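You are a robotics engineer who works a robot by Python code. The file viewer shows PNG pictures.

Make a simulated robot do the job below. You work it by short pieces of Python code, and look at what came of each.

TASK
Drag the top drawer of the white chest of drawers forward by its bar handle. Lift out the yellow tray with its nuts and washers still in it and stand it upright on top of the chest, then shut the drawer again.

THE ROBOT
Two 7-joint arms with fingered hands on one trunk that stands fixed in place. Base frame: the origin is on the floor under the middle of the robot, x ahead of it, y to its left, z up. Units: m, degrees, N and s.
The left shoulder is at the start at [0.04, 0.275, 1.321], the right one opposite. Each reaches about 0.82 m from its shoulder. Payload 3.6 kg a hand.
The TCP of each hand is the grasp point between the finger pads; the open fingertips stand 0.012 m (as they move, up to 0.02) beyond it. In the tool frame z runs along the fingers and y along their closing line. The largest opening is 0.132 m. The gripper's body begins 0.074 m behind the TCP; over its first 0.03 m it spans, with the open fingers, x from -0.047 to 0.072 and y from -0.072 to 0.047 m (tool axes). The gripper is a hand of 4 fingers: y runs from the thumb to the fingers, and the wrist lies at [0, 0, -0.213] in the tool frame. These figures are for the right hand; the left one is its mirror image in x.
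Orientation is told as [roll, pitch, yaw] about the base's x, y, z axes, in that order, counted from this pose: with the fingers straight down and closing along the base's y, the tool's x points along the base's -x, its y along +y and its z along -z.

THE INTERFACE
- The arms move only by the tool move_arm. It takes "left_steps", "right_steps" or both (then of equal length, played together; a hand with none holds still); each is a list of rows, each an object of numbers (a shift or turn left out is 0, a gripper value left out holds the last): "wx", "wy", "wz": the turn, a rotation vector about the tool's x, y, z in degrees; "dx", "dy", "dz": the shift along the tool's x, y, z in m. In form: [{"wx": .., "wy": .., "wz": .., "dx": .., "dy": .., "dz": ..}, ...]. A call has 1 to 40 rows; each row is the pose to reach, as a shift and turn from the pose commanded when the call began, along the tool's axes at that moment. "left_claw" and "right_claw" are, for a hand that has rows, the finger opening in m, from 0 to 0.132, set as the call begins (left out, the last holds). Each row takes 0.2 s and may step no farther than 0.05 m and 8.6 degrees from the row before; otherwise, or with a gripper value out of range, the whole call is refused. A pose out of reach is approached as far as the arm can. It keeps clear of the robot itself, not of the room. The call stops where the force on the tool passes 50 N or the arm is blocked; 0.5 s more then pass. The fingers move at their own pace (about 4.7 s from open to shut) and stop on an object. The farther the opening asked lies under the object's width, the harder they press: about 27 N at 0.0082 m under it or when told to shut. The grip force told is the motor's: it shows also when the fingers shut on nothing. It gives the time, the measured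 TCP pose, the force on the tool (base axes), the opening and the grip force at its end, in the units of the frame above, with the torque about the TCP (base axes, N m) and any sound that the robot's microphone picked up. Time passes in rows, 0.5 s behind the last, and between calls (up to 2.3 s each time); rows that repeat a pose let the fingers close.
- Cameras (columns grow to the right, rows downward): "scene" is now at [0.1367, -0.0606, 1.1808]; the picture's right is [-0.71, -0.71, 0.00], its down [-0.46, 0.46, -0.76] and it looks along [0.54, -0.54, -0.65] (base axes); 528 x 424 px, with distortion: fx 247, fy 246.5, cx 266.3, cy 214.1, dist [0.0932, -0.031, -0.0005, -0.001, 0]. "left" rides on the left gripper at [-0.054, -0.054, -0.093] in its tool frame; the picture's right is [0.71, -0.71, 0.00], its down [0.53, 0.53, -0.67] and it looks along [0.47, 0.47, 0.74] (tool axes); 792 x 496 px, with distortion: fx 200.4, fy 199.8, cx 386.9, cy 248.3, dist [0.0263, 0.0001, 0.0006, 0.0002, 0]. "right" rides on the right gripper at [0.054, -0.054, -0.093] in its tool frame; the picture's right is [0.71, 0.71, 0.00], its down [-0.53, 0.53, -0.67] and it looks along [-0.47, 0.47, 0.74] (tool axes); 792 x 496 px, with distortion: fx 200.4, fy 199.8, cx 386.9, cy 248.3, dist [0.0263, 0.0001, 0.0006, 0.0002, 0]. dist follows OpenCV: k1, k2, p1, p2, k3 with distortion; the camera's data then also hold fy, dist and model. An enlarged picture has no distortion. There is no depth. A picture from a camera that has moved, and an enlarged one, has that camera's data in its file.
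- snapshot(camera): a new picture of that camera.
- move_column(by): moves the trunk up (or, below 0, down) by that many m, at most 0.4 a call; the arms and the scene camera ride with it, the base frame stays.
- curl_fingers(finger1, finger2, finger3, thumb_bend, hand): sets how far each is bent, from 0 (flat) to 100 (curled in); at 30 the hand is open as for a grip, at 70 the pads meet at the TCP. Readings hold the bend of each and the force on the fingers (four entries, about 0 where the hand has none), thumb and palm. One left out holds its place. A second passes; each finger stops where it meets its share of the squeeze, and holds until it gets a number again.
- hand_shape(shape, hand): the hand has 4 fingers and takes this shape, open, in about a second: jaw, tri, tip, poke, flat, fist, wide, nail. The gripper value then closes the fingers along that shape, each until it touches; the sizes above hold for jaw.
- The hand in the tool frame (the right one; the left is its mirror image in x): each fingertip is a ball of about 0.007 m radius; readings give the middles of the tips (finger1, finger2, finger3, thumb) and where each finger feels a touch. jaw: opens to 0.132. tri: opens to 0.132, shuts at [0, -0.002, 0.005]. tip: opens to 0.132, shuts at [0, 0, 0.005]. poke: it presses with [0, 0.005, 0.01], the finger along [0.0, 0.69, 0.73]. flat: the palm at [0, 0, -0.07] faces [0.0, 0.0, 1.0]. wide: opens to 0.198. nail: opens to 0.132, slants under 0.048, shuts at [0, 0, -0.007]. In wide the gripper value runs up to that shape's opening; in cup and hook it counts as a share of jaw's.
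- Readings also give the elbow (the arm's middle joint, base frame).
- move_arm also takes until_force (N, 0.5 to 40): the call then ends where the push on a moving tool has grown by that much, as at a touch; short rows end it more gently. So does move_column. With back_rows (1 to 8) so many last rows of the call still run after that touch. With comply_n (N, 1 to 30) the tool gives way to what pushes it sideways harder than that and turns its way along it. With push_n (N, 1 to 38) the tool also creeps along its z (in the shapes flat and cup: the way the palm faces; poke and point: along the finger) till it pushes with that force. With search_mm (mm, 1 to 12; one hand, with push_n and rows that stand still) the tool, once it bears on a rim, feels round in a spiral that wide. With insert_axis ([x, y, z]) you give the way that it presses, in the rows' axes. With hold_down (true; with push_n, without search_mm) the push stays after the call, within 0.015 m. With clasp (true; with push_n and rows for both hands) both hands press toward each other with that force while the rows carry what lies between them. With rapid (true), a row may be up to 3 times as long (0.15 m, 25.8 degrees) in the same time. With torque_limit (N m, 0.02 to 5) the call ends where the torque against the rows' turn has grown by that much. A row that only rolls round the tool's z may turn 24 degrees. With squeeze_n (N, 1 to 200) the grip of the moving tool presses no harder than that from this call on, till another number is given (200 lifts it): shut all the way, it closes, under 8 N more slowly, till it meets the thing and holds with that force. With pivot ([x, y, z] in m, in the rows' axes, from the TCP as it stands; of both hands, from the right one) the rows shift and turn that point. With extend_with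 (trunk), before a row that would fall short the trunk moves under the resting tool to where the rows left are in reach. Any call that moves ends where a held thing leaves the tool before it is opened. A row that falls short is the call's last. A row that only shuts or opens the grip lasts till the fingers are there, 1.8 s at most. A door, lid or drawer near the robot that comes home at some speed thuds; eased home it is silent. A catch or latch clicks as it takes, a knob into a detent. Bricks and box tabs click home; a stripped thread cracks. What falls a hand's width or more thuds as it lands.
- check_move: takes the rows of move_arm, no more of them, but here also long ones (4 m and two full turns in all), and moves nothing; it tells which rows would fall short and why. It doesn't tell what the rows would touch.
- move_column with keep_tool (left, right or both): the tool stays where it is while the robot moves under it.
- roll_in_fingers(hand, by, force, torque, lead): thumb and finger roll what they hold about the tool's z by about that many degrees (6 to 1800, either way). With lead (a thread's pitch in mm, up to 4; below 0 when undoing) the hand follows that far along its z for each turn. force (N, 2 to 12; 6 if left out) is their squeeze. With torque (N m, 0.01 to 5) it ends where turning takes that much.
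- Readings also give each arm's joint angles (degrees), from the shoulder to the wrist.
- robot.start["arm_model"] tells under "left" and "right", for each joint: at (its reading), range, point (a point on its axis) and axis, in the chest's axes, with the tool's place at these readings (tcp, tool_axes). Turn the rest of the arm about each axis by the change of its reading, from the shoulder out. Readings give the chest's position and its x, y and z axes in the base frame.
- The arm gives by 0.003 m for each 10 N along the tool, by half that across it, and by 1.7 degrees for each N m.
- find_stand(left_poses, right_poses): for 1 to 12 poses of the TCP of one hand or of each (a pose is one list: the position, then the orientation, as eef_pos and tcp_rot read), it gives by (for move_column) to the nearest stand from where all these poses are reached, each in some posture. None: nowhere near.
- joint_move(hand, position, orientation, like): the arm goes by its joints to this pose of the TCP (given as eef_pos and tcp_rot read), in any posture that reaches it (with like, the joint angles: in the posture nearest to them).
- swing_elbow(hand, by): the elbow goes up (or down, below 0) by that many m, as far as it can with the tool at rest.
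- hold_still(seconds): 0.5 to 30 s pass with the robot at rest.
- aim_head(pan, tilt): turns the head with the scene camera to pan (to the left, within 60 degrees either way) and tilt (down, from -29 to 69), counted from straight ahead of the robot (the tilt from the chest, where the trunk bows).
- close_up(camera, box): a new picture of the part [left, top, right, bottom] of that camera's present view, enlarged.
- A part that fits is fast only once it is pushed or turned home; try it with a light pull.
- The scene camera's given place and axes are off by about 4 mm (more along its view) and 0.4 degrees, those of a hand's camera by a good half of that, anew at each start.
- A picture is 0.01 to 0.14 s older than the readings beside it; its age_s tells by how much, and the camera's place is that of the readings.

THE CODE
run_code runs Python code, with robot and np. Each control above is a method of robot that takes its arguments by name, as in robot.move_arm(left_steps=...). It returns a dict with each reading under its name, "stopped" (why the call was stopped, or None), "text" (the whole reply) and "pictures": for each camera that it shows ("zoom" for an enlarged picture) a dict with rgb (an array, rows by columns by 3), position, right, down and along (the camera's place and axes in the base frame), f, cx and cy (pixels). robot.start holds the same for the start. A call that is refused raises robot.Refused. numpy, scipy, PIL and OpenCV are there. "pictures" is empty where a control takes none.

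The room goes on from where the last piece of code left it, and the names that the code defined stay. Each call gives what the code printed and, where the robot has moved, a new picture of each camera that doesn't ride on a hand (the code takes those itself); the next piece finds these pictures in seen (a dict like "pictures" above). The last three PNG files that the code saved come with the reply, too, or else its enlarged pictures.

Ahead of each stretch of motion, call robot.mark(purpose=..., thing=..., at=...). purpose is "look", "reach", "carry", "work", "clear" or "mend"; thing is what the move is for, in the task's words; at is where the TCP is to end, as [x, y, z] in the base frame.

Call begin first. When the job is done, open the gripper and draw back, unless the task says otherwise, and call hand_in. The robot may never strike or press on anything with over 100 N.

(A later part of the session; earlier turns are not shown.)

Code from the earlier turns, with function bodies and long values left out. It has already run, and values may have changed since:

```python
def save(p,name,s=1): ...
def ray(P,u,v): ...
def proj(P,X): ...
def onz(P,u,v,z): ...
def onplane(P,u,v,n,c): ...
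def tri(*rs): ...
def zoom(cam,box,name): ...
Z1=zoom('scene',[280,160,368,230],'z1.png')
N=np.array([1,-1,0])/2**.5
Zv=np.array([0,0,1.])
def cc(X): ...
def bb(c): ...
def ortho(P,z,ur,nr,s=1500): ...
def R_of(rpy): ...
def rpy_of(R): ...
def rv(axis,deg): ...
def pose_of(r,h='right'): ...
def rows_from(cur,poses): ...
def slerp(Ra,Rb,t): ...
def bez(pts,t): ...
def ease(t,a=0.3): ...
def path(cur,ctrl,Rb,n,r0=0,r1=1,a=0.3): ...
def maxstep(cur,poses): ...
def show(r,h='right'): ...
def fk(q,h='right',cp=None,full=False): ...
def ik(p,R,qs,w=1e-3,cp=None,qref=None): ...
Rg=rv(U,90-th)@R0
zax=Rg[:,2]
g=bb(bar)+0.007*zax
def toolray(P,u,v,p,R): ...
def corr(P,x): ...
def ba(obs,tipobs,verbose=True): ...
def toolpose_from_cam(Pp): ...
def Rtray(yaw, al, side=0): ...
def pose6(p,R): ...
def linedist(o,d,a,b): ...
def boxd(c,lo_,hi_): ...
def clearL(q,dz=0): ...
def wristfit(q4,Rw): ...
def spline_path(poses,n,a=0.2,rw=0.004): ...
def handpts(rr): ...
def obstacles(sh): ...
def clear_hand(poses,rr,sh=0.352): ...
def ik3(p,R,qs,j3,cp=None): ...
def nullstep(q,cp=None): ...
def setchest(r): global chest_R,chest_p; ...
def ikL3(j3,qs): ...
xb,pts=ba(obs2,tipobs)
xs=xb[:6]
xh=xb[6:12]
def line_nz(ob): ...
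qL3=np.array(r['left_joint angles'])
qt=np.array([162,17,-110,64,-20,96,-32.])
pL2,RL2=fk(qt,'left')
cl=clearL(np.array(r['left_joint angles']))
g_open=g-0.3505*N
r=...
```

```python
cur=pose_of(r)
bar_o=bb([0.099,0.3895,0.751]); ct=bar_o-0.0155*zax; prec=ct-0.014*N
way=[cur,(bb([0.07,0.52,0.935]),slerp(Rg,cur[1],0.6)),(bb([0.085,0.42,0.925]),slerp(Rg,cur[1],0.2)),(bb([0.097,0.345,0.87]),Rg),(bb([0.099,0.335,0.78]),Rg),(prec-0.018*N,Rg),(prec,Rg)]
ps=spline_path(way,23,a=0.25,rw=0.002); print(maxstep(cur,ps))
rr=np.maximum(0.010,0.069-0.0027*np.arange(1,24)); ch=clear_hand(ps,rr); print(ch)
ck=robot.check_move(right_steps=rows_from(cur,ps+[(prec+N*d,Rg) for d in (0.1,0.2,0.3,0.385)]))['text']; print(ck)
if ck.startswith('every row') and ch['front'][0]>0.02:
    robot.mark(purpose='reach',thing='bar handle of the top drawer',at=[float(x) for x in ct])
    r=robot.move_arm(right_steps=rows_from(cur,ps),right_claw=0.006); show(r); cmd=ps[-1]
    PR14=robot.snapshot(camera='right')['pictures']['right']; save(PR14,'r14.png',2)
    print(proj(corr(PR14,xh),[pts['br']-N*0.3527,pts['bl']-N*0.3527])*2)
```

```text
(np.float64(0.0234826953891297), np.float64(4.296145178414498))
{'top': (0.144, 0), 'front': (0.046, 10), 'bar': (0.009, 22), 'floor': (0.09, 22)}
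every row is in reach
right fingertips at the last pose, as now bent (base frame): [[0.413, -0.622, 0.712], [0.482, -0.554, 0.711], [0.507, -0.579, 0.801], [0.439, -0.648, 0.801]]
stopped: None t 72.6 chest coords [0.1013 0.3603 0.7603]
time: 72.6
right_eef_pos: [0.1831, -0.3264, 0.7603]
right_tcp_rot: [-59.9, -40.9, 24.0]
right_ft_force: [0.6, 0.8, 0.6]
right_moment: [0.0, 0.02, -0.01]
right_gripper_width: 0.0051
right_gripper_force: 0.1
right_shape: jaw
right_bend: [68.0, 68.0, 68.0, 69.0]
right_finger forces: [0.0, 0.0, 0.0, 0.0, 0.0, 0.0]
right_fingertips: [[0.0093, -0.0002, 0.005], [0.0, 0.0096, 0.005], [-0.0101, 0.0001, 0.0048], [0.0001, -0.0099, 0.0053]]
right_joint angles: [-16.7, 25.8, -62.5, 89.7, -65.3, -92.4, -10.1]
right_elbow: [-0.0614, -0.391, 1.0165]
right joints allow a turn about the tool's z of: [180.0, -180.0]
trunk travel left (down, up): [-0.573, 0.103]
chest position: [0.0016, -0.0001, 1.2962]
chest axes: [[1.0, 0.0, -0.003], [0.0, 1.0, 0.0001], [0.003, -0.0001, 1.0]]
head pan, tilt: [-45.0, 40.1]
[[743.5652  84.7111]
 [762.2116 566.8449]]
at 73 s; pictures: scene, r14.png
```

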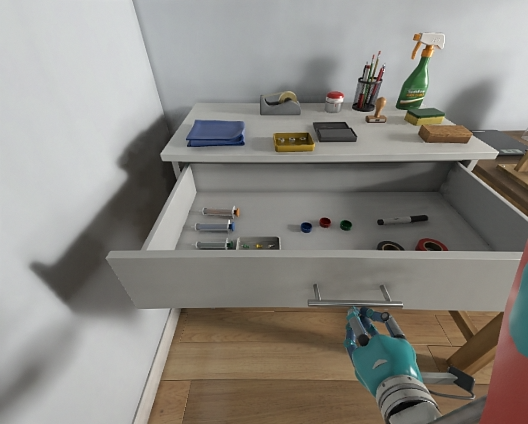

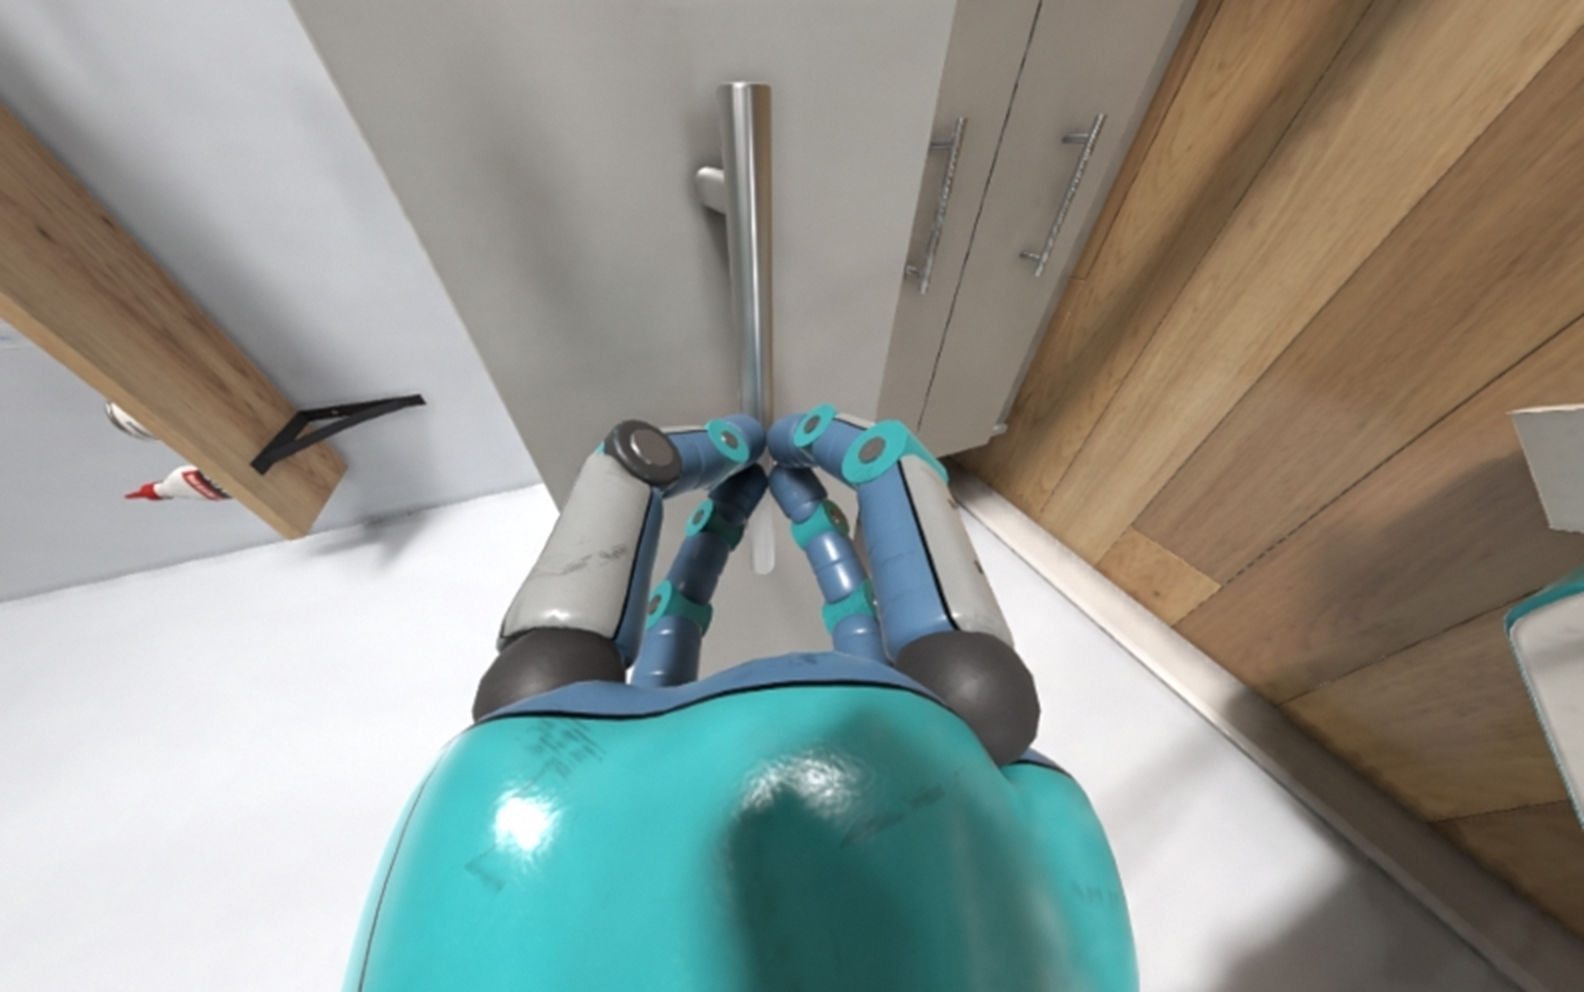

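```python
cur=(pose_of(r)[0],Rg)
end=ct+0.3527*N
robot.mark(purpose='work',thing='top drawer, pushed shut by its bar handle',at=[float(x) for x in end])
ps=[(cur[0]+N*0.004*i-Zv*0.003*min(1,i/2),Rg) for i in range(1,5)]
b0=ps[-1][0]; n_=28; Ltot=0.331
ps+=[(b0+N*(0.003*i+(Ltot-0.003*n_)*ease(i/n_,0.3)),Rg) for i in range(1,n_+1)]
print(maxstep(cur,ps))
r=robot.move_arm(right_steps=rows_from(cur,ps)); show(r); cmd=ps[-1]
PR15=robot.snapshot(camera='right')['pictures']['right']; save(PR15,'r15.png',1)
if r['stopped'] is None:
    ps=[(cmd[0]+N*0.003*i,Rg) for i in range(1,15)]
    r=robot.move_arm(right_steps=rows_from(cmd,ps),until_force=11); show(r)
    PR16=robot.snapshot(camera='right')['pictures']['right']; save(PR16,'r16.png',2)
    print(proj(corr(PR16,xh),[pts['br'],pts['bl'],pts['b2r'],pts['b2l']])*2)
```

```text
(np.float64(0.015602040816326553), np.float64(0.0))
stopped: None t 79.5 chest coords [0.1017 0.7061 0.7561]
time: 79.5
right_eef_pos: [0.4274, -0.5712, 0.7561]
right_tcp_rot: [-60.0, -40.8, 24.1]
right_ft_force: [-2.2, 1.8, 2.2]
right_moment: [-0.01, -0.01, 0.01]
right_gripper_width: 0.0072
right_gripper_force: 0.0
right_shape: jaw
right_bend: [68.0, 68.0, 68.0, 67.0]
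right_finger forces: [0.0, 0.0, 4.0, 0.0, 0.0, 0.1]
right_fingertips: [[0.0093, -0.0002, 0.005], [0.0, 0.0096, 0.005], [-0.0101, 0.0001, 0.0048], [0.0, -0.01, 0.0049]]
right_touch: [-, -, [-0.0086, 0.0045, 0.0125], -]
right_joint angles: [9.9, 39.4, -46.9, 59.3, -43.5, -54.0, -6.6]
right_elbow: [0.0933, -0.4638, 1.0508]
right joints allow a turn about the tool's z of: [200.0, -210.0]
trunk travel left (down, up): [-0.573, 0.103]
chest position: [-0.0002, -0.0001, 1.2951]
chest axes: [[1.0, 0.0, -0.0028], [0.0, 1.0, -0.0002], [0.0028, 0.0002, 1.0]]
head pan, tilt: [-45.0, 40.1]
stopped: stopped in row 10 (right hand): the force on the tool changed by as much as was asked; the commanded pose now lies on the row's line, as far along as the tool got t 82.0 chest coords [0.0982 0.7261 0.7562]
time: 82.0
right_eef_pos: [0.444, -0.5829, 0.7562]
right_tcp_rot: [-60.0, -41.1, 24.4]
right_ft_force: [-3.5, 2.5, 3.2]
right_moment: [-0.02, -0.05, 0.06]
right_gripper_width: 0.0047
right_gripper_force: 0.2
right_shape: jaw
right_bend: [68.0, 68.0, 69.0, 69.0]
right_finger forces: [0.0, 0.0, 6.0, 0.1, 0.0, 0.0]
right_fingertips: [[0.0093, -0.0002, 0.005], [0.0, 0.0096, 0.005], [-0.0084, -0.0003, 0.0043], [0.0, -0.0093, 0.0066]]
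right_touch: [-, -, [-0.0073, 0.0034, 0.0114], -]
right_joint angles: [12.7, 38.6, -46.9, 53.7, -44.2, -50.2, -4.9]
right_elbow: [0.1075, -0.4587, 1.0526]
right joints allow a turn about the tool's z of: [190.0, -210.0]
trunk travel left (down, up): [-0.573, 0.103]
chest position: [-0.0006, 0.0004, 1.2951]
chest axes: [[1.0, 0.0, -0.0025], [0.0, 1.0, -0.0006], [0.0025, 0.0006, 1.0]]
head pan, tilt: [-45.0, 40.1]
heard: click
stopped in row 10 (right hand): the force on the tool changed by as much as was asked; the commanded pose now lies on the row's line, as far along as the tool got
[[ 752.0876   46.1528]
 [ 767.3625  584.2951]
 [1318.9399   55.88  ]
 [1048.6749  488.2635]]
at 82 s; pictures: scene, r15.png, r16.png
```

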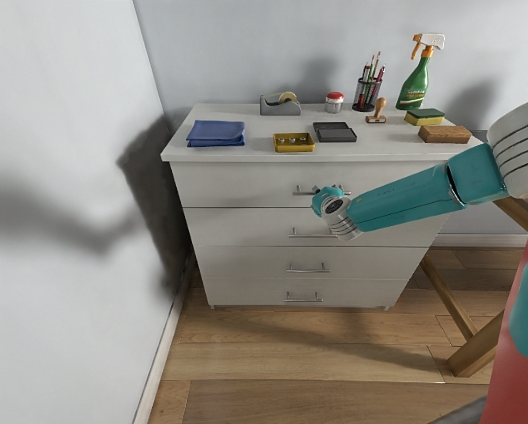

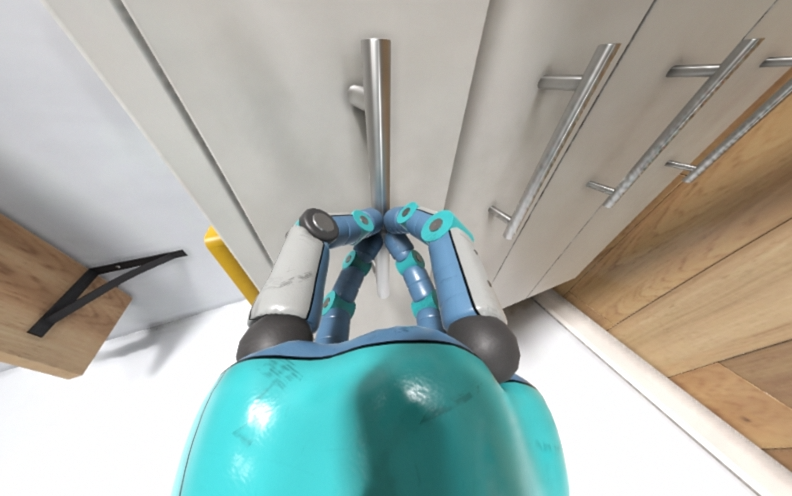

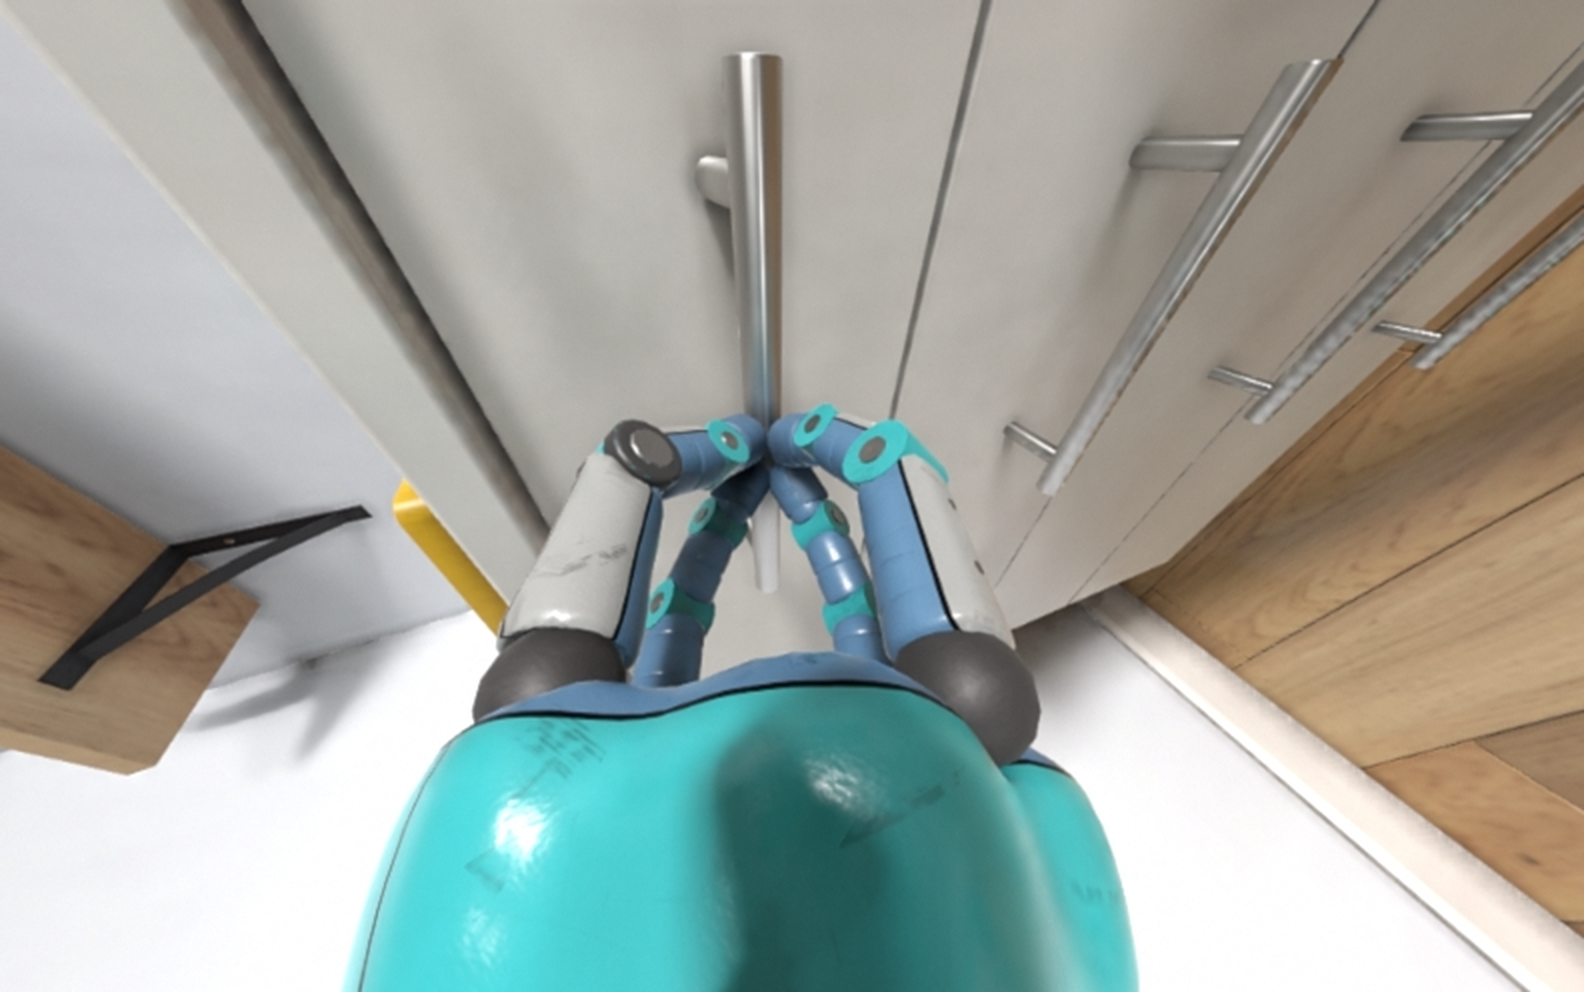

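```python
cur=(pose_of(r)[0],Rg); fin=cur[0]-0.17*zax
robot.mark(purpose='clear',thing='bar handle of the top drawer',at=[float(x) for x in fin])
ps=path(cur,[fin],Rg,15,a=0.25)
r=robot.move_arm(right_steps=rows_from(cur,ps),right_claw=0.132); show(r)
Z16=zoom('scene',[250,105,338,175],'z16.png'); save(Z16,'z16.png',2)
P9=robot.snapshot(camera='scene')['pictures']['scene']; save(P9,'s9.png',3)
Z17=zoom('scene',[280,160,368,230],'z17.png')
print(proj(corr(Z17,xs),[pts['bl'],pts['br']]),proj(corr(Z1,xs),[pts['bl'],pts['br']]))
```

```text
stopped: None t 85.3 chest coords [0.0993 0.5708 0.8208]
time: 85.3
right_eef_pos: [0.3334, -0.4739, 0.8208]
right_tcp_rot: [-59.8, -41.0, 24.3]
right_ft_force: [-0.4, -0.9, -0.3]
right_moment: [-0.01, 0.01, 0.04]
right_gripper_width: 0.1319
right_gripper_force: 0.0
right_shape: jaw
right_bend: [30.0, 30.0, 30.0, 30.0]
right_finger forces: [0.0, 0.0, 0.1, 0.0, 0.0, 0.1]
right_fingertips: [[0.0722, -0.0002, 0.0053], [-0.0004, 0.0731, 0.0055], [-0.073, 0.0002, 0.0051], [0.0, -0.0718, 0.0053]]
right_joint angles: [-6.7, 44.7, -46.0, 98.8, -44.2, -77.1, -19.7]
right_elbow: [0.0024, -0.485, 1.0599]
right joints allow a turn about the tool's z of: [230.0, -220.0]
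trunk travel left (down, up): [-0.573, 0.103]
chest position: [0.0002, -0.0003, 1.2951]
chest axes: [[1.0, 0.0, -0.0031], [0.0, 1.0, 0.0], [0.0031, 0.0, 1.0]]
head pan, tilt: [-45.0, 40.1]
z16.png (425, 528, 3) {'position': array([ 0.1364, -0.0608,  1.1806]), 'right': array([-0.7077, -0.7065,  0.0003]), 'down': array([-0.4552,  0.4556, -0.765 ]), 'along': array([ 0.5404, -0.5415, -0.644 ]), 'f': 1492.8, 'cx': 98.2, 'cy': 654.3, 'age_s': 0.038}
z17.png (425, 528, 3) {'position': array([ 0.1364, -0.0608,  1.1806]), 'right': array([-0.7077, -0.7065,  0.0003]), 'down': array([-0.4552,  0.4556, -0.765 ]), 'along': array([ 0.5404, -0.5415, -0.644 ]), 'f': 1500.9, 'cx': -82.3, 'cy': 327.9, 'age_s': 0.038}
[[ 76.2378 200.8632]
 [422.0888 200.08  ]] [[ 80.8815 195.8074]
 [427.1317 195.7088]]
at 85 s; pictures: scene, z16.png, s9.png, z17.png
```

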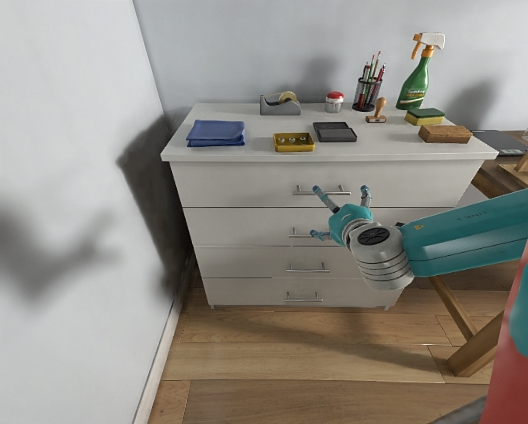

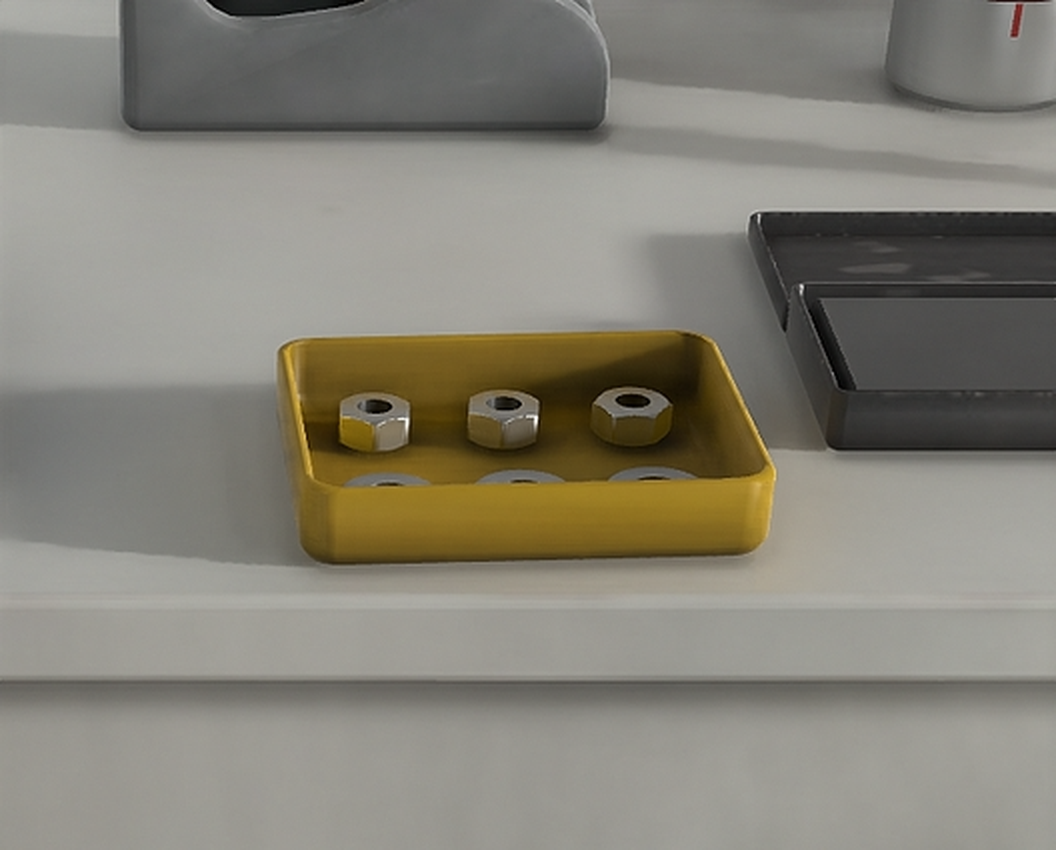

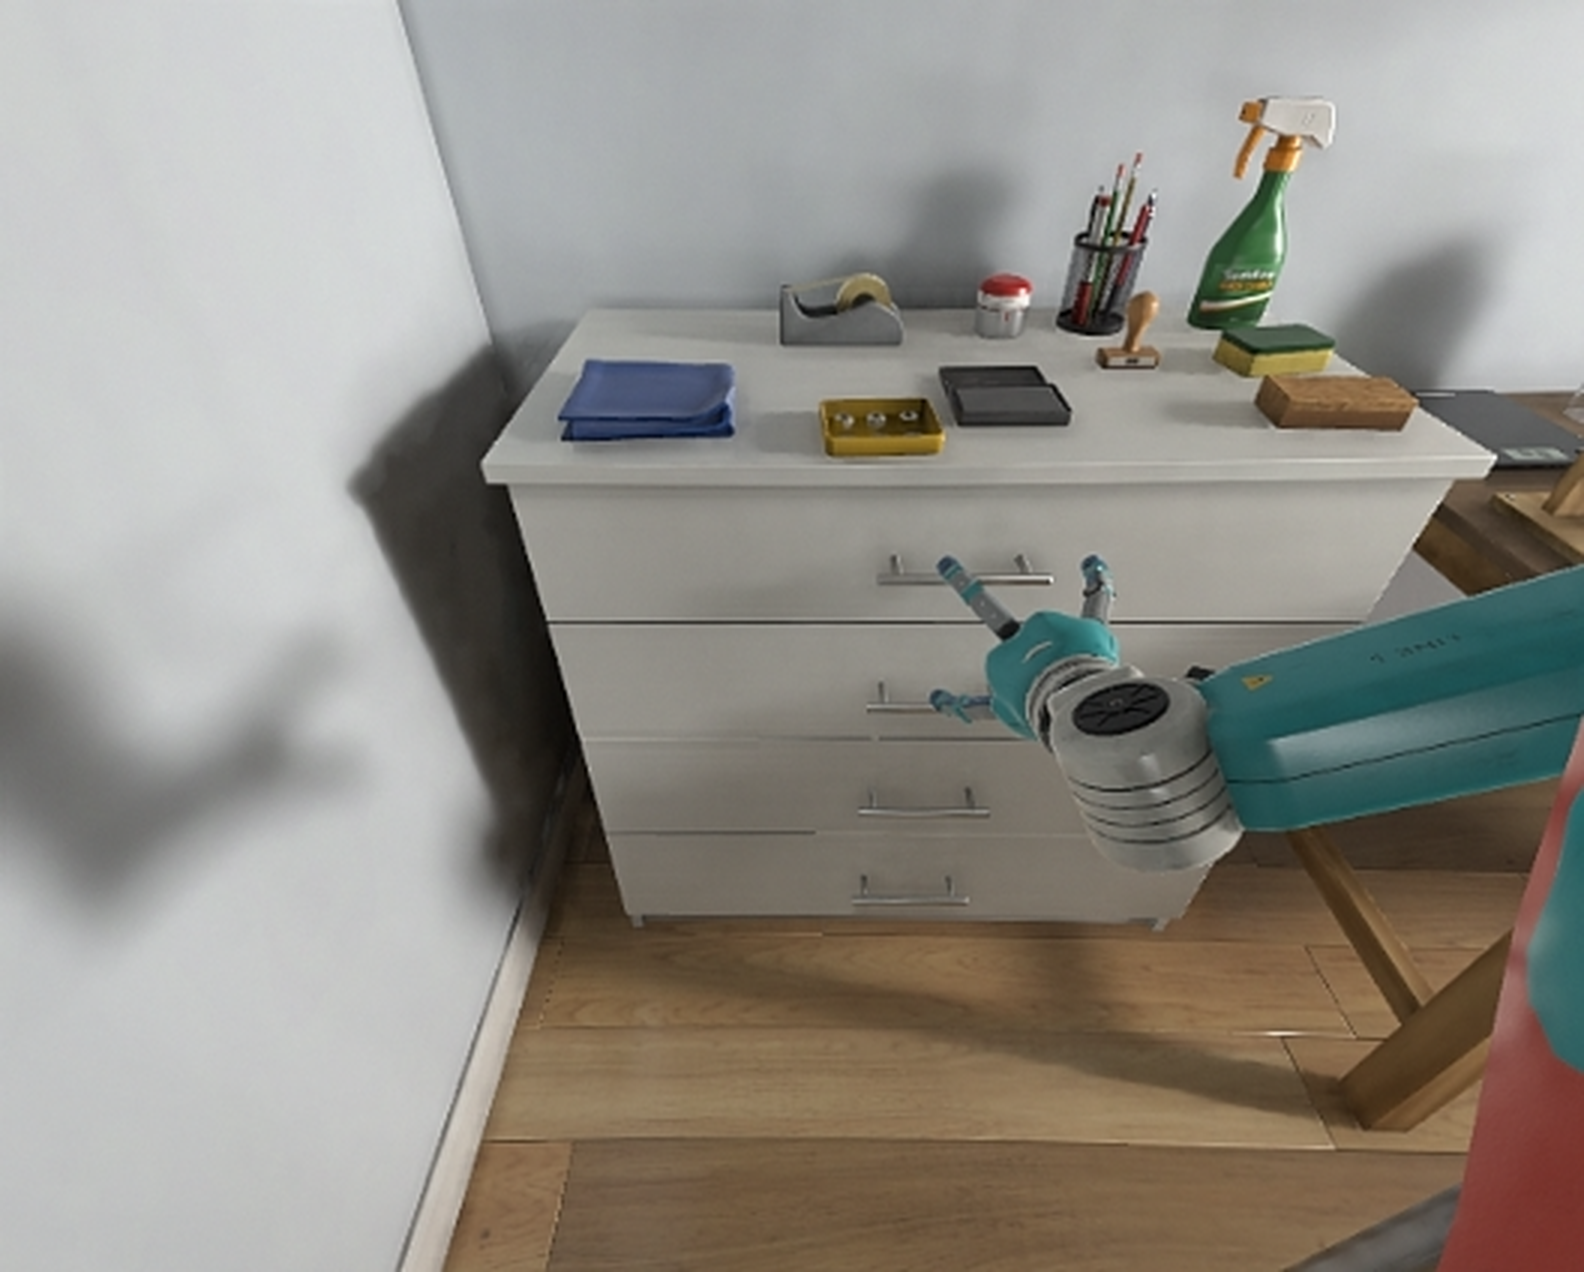

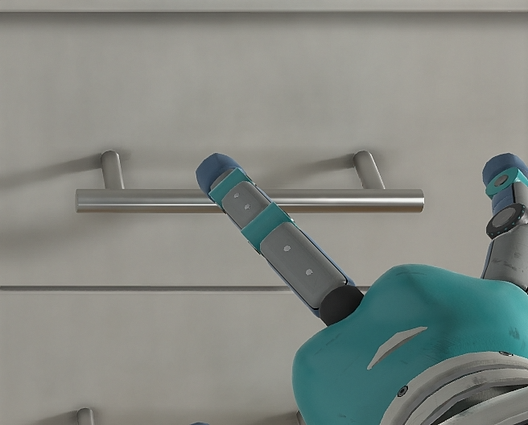

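Request:
hand_in()

```text
Handed in.
```

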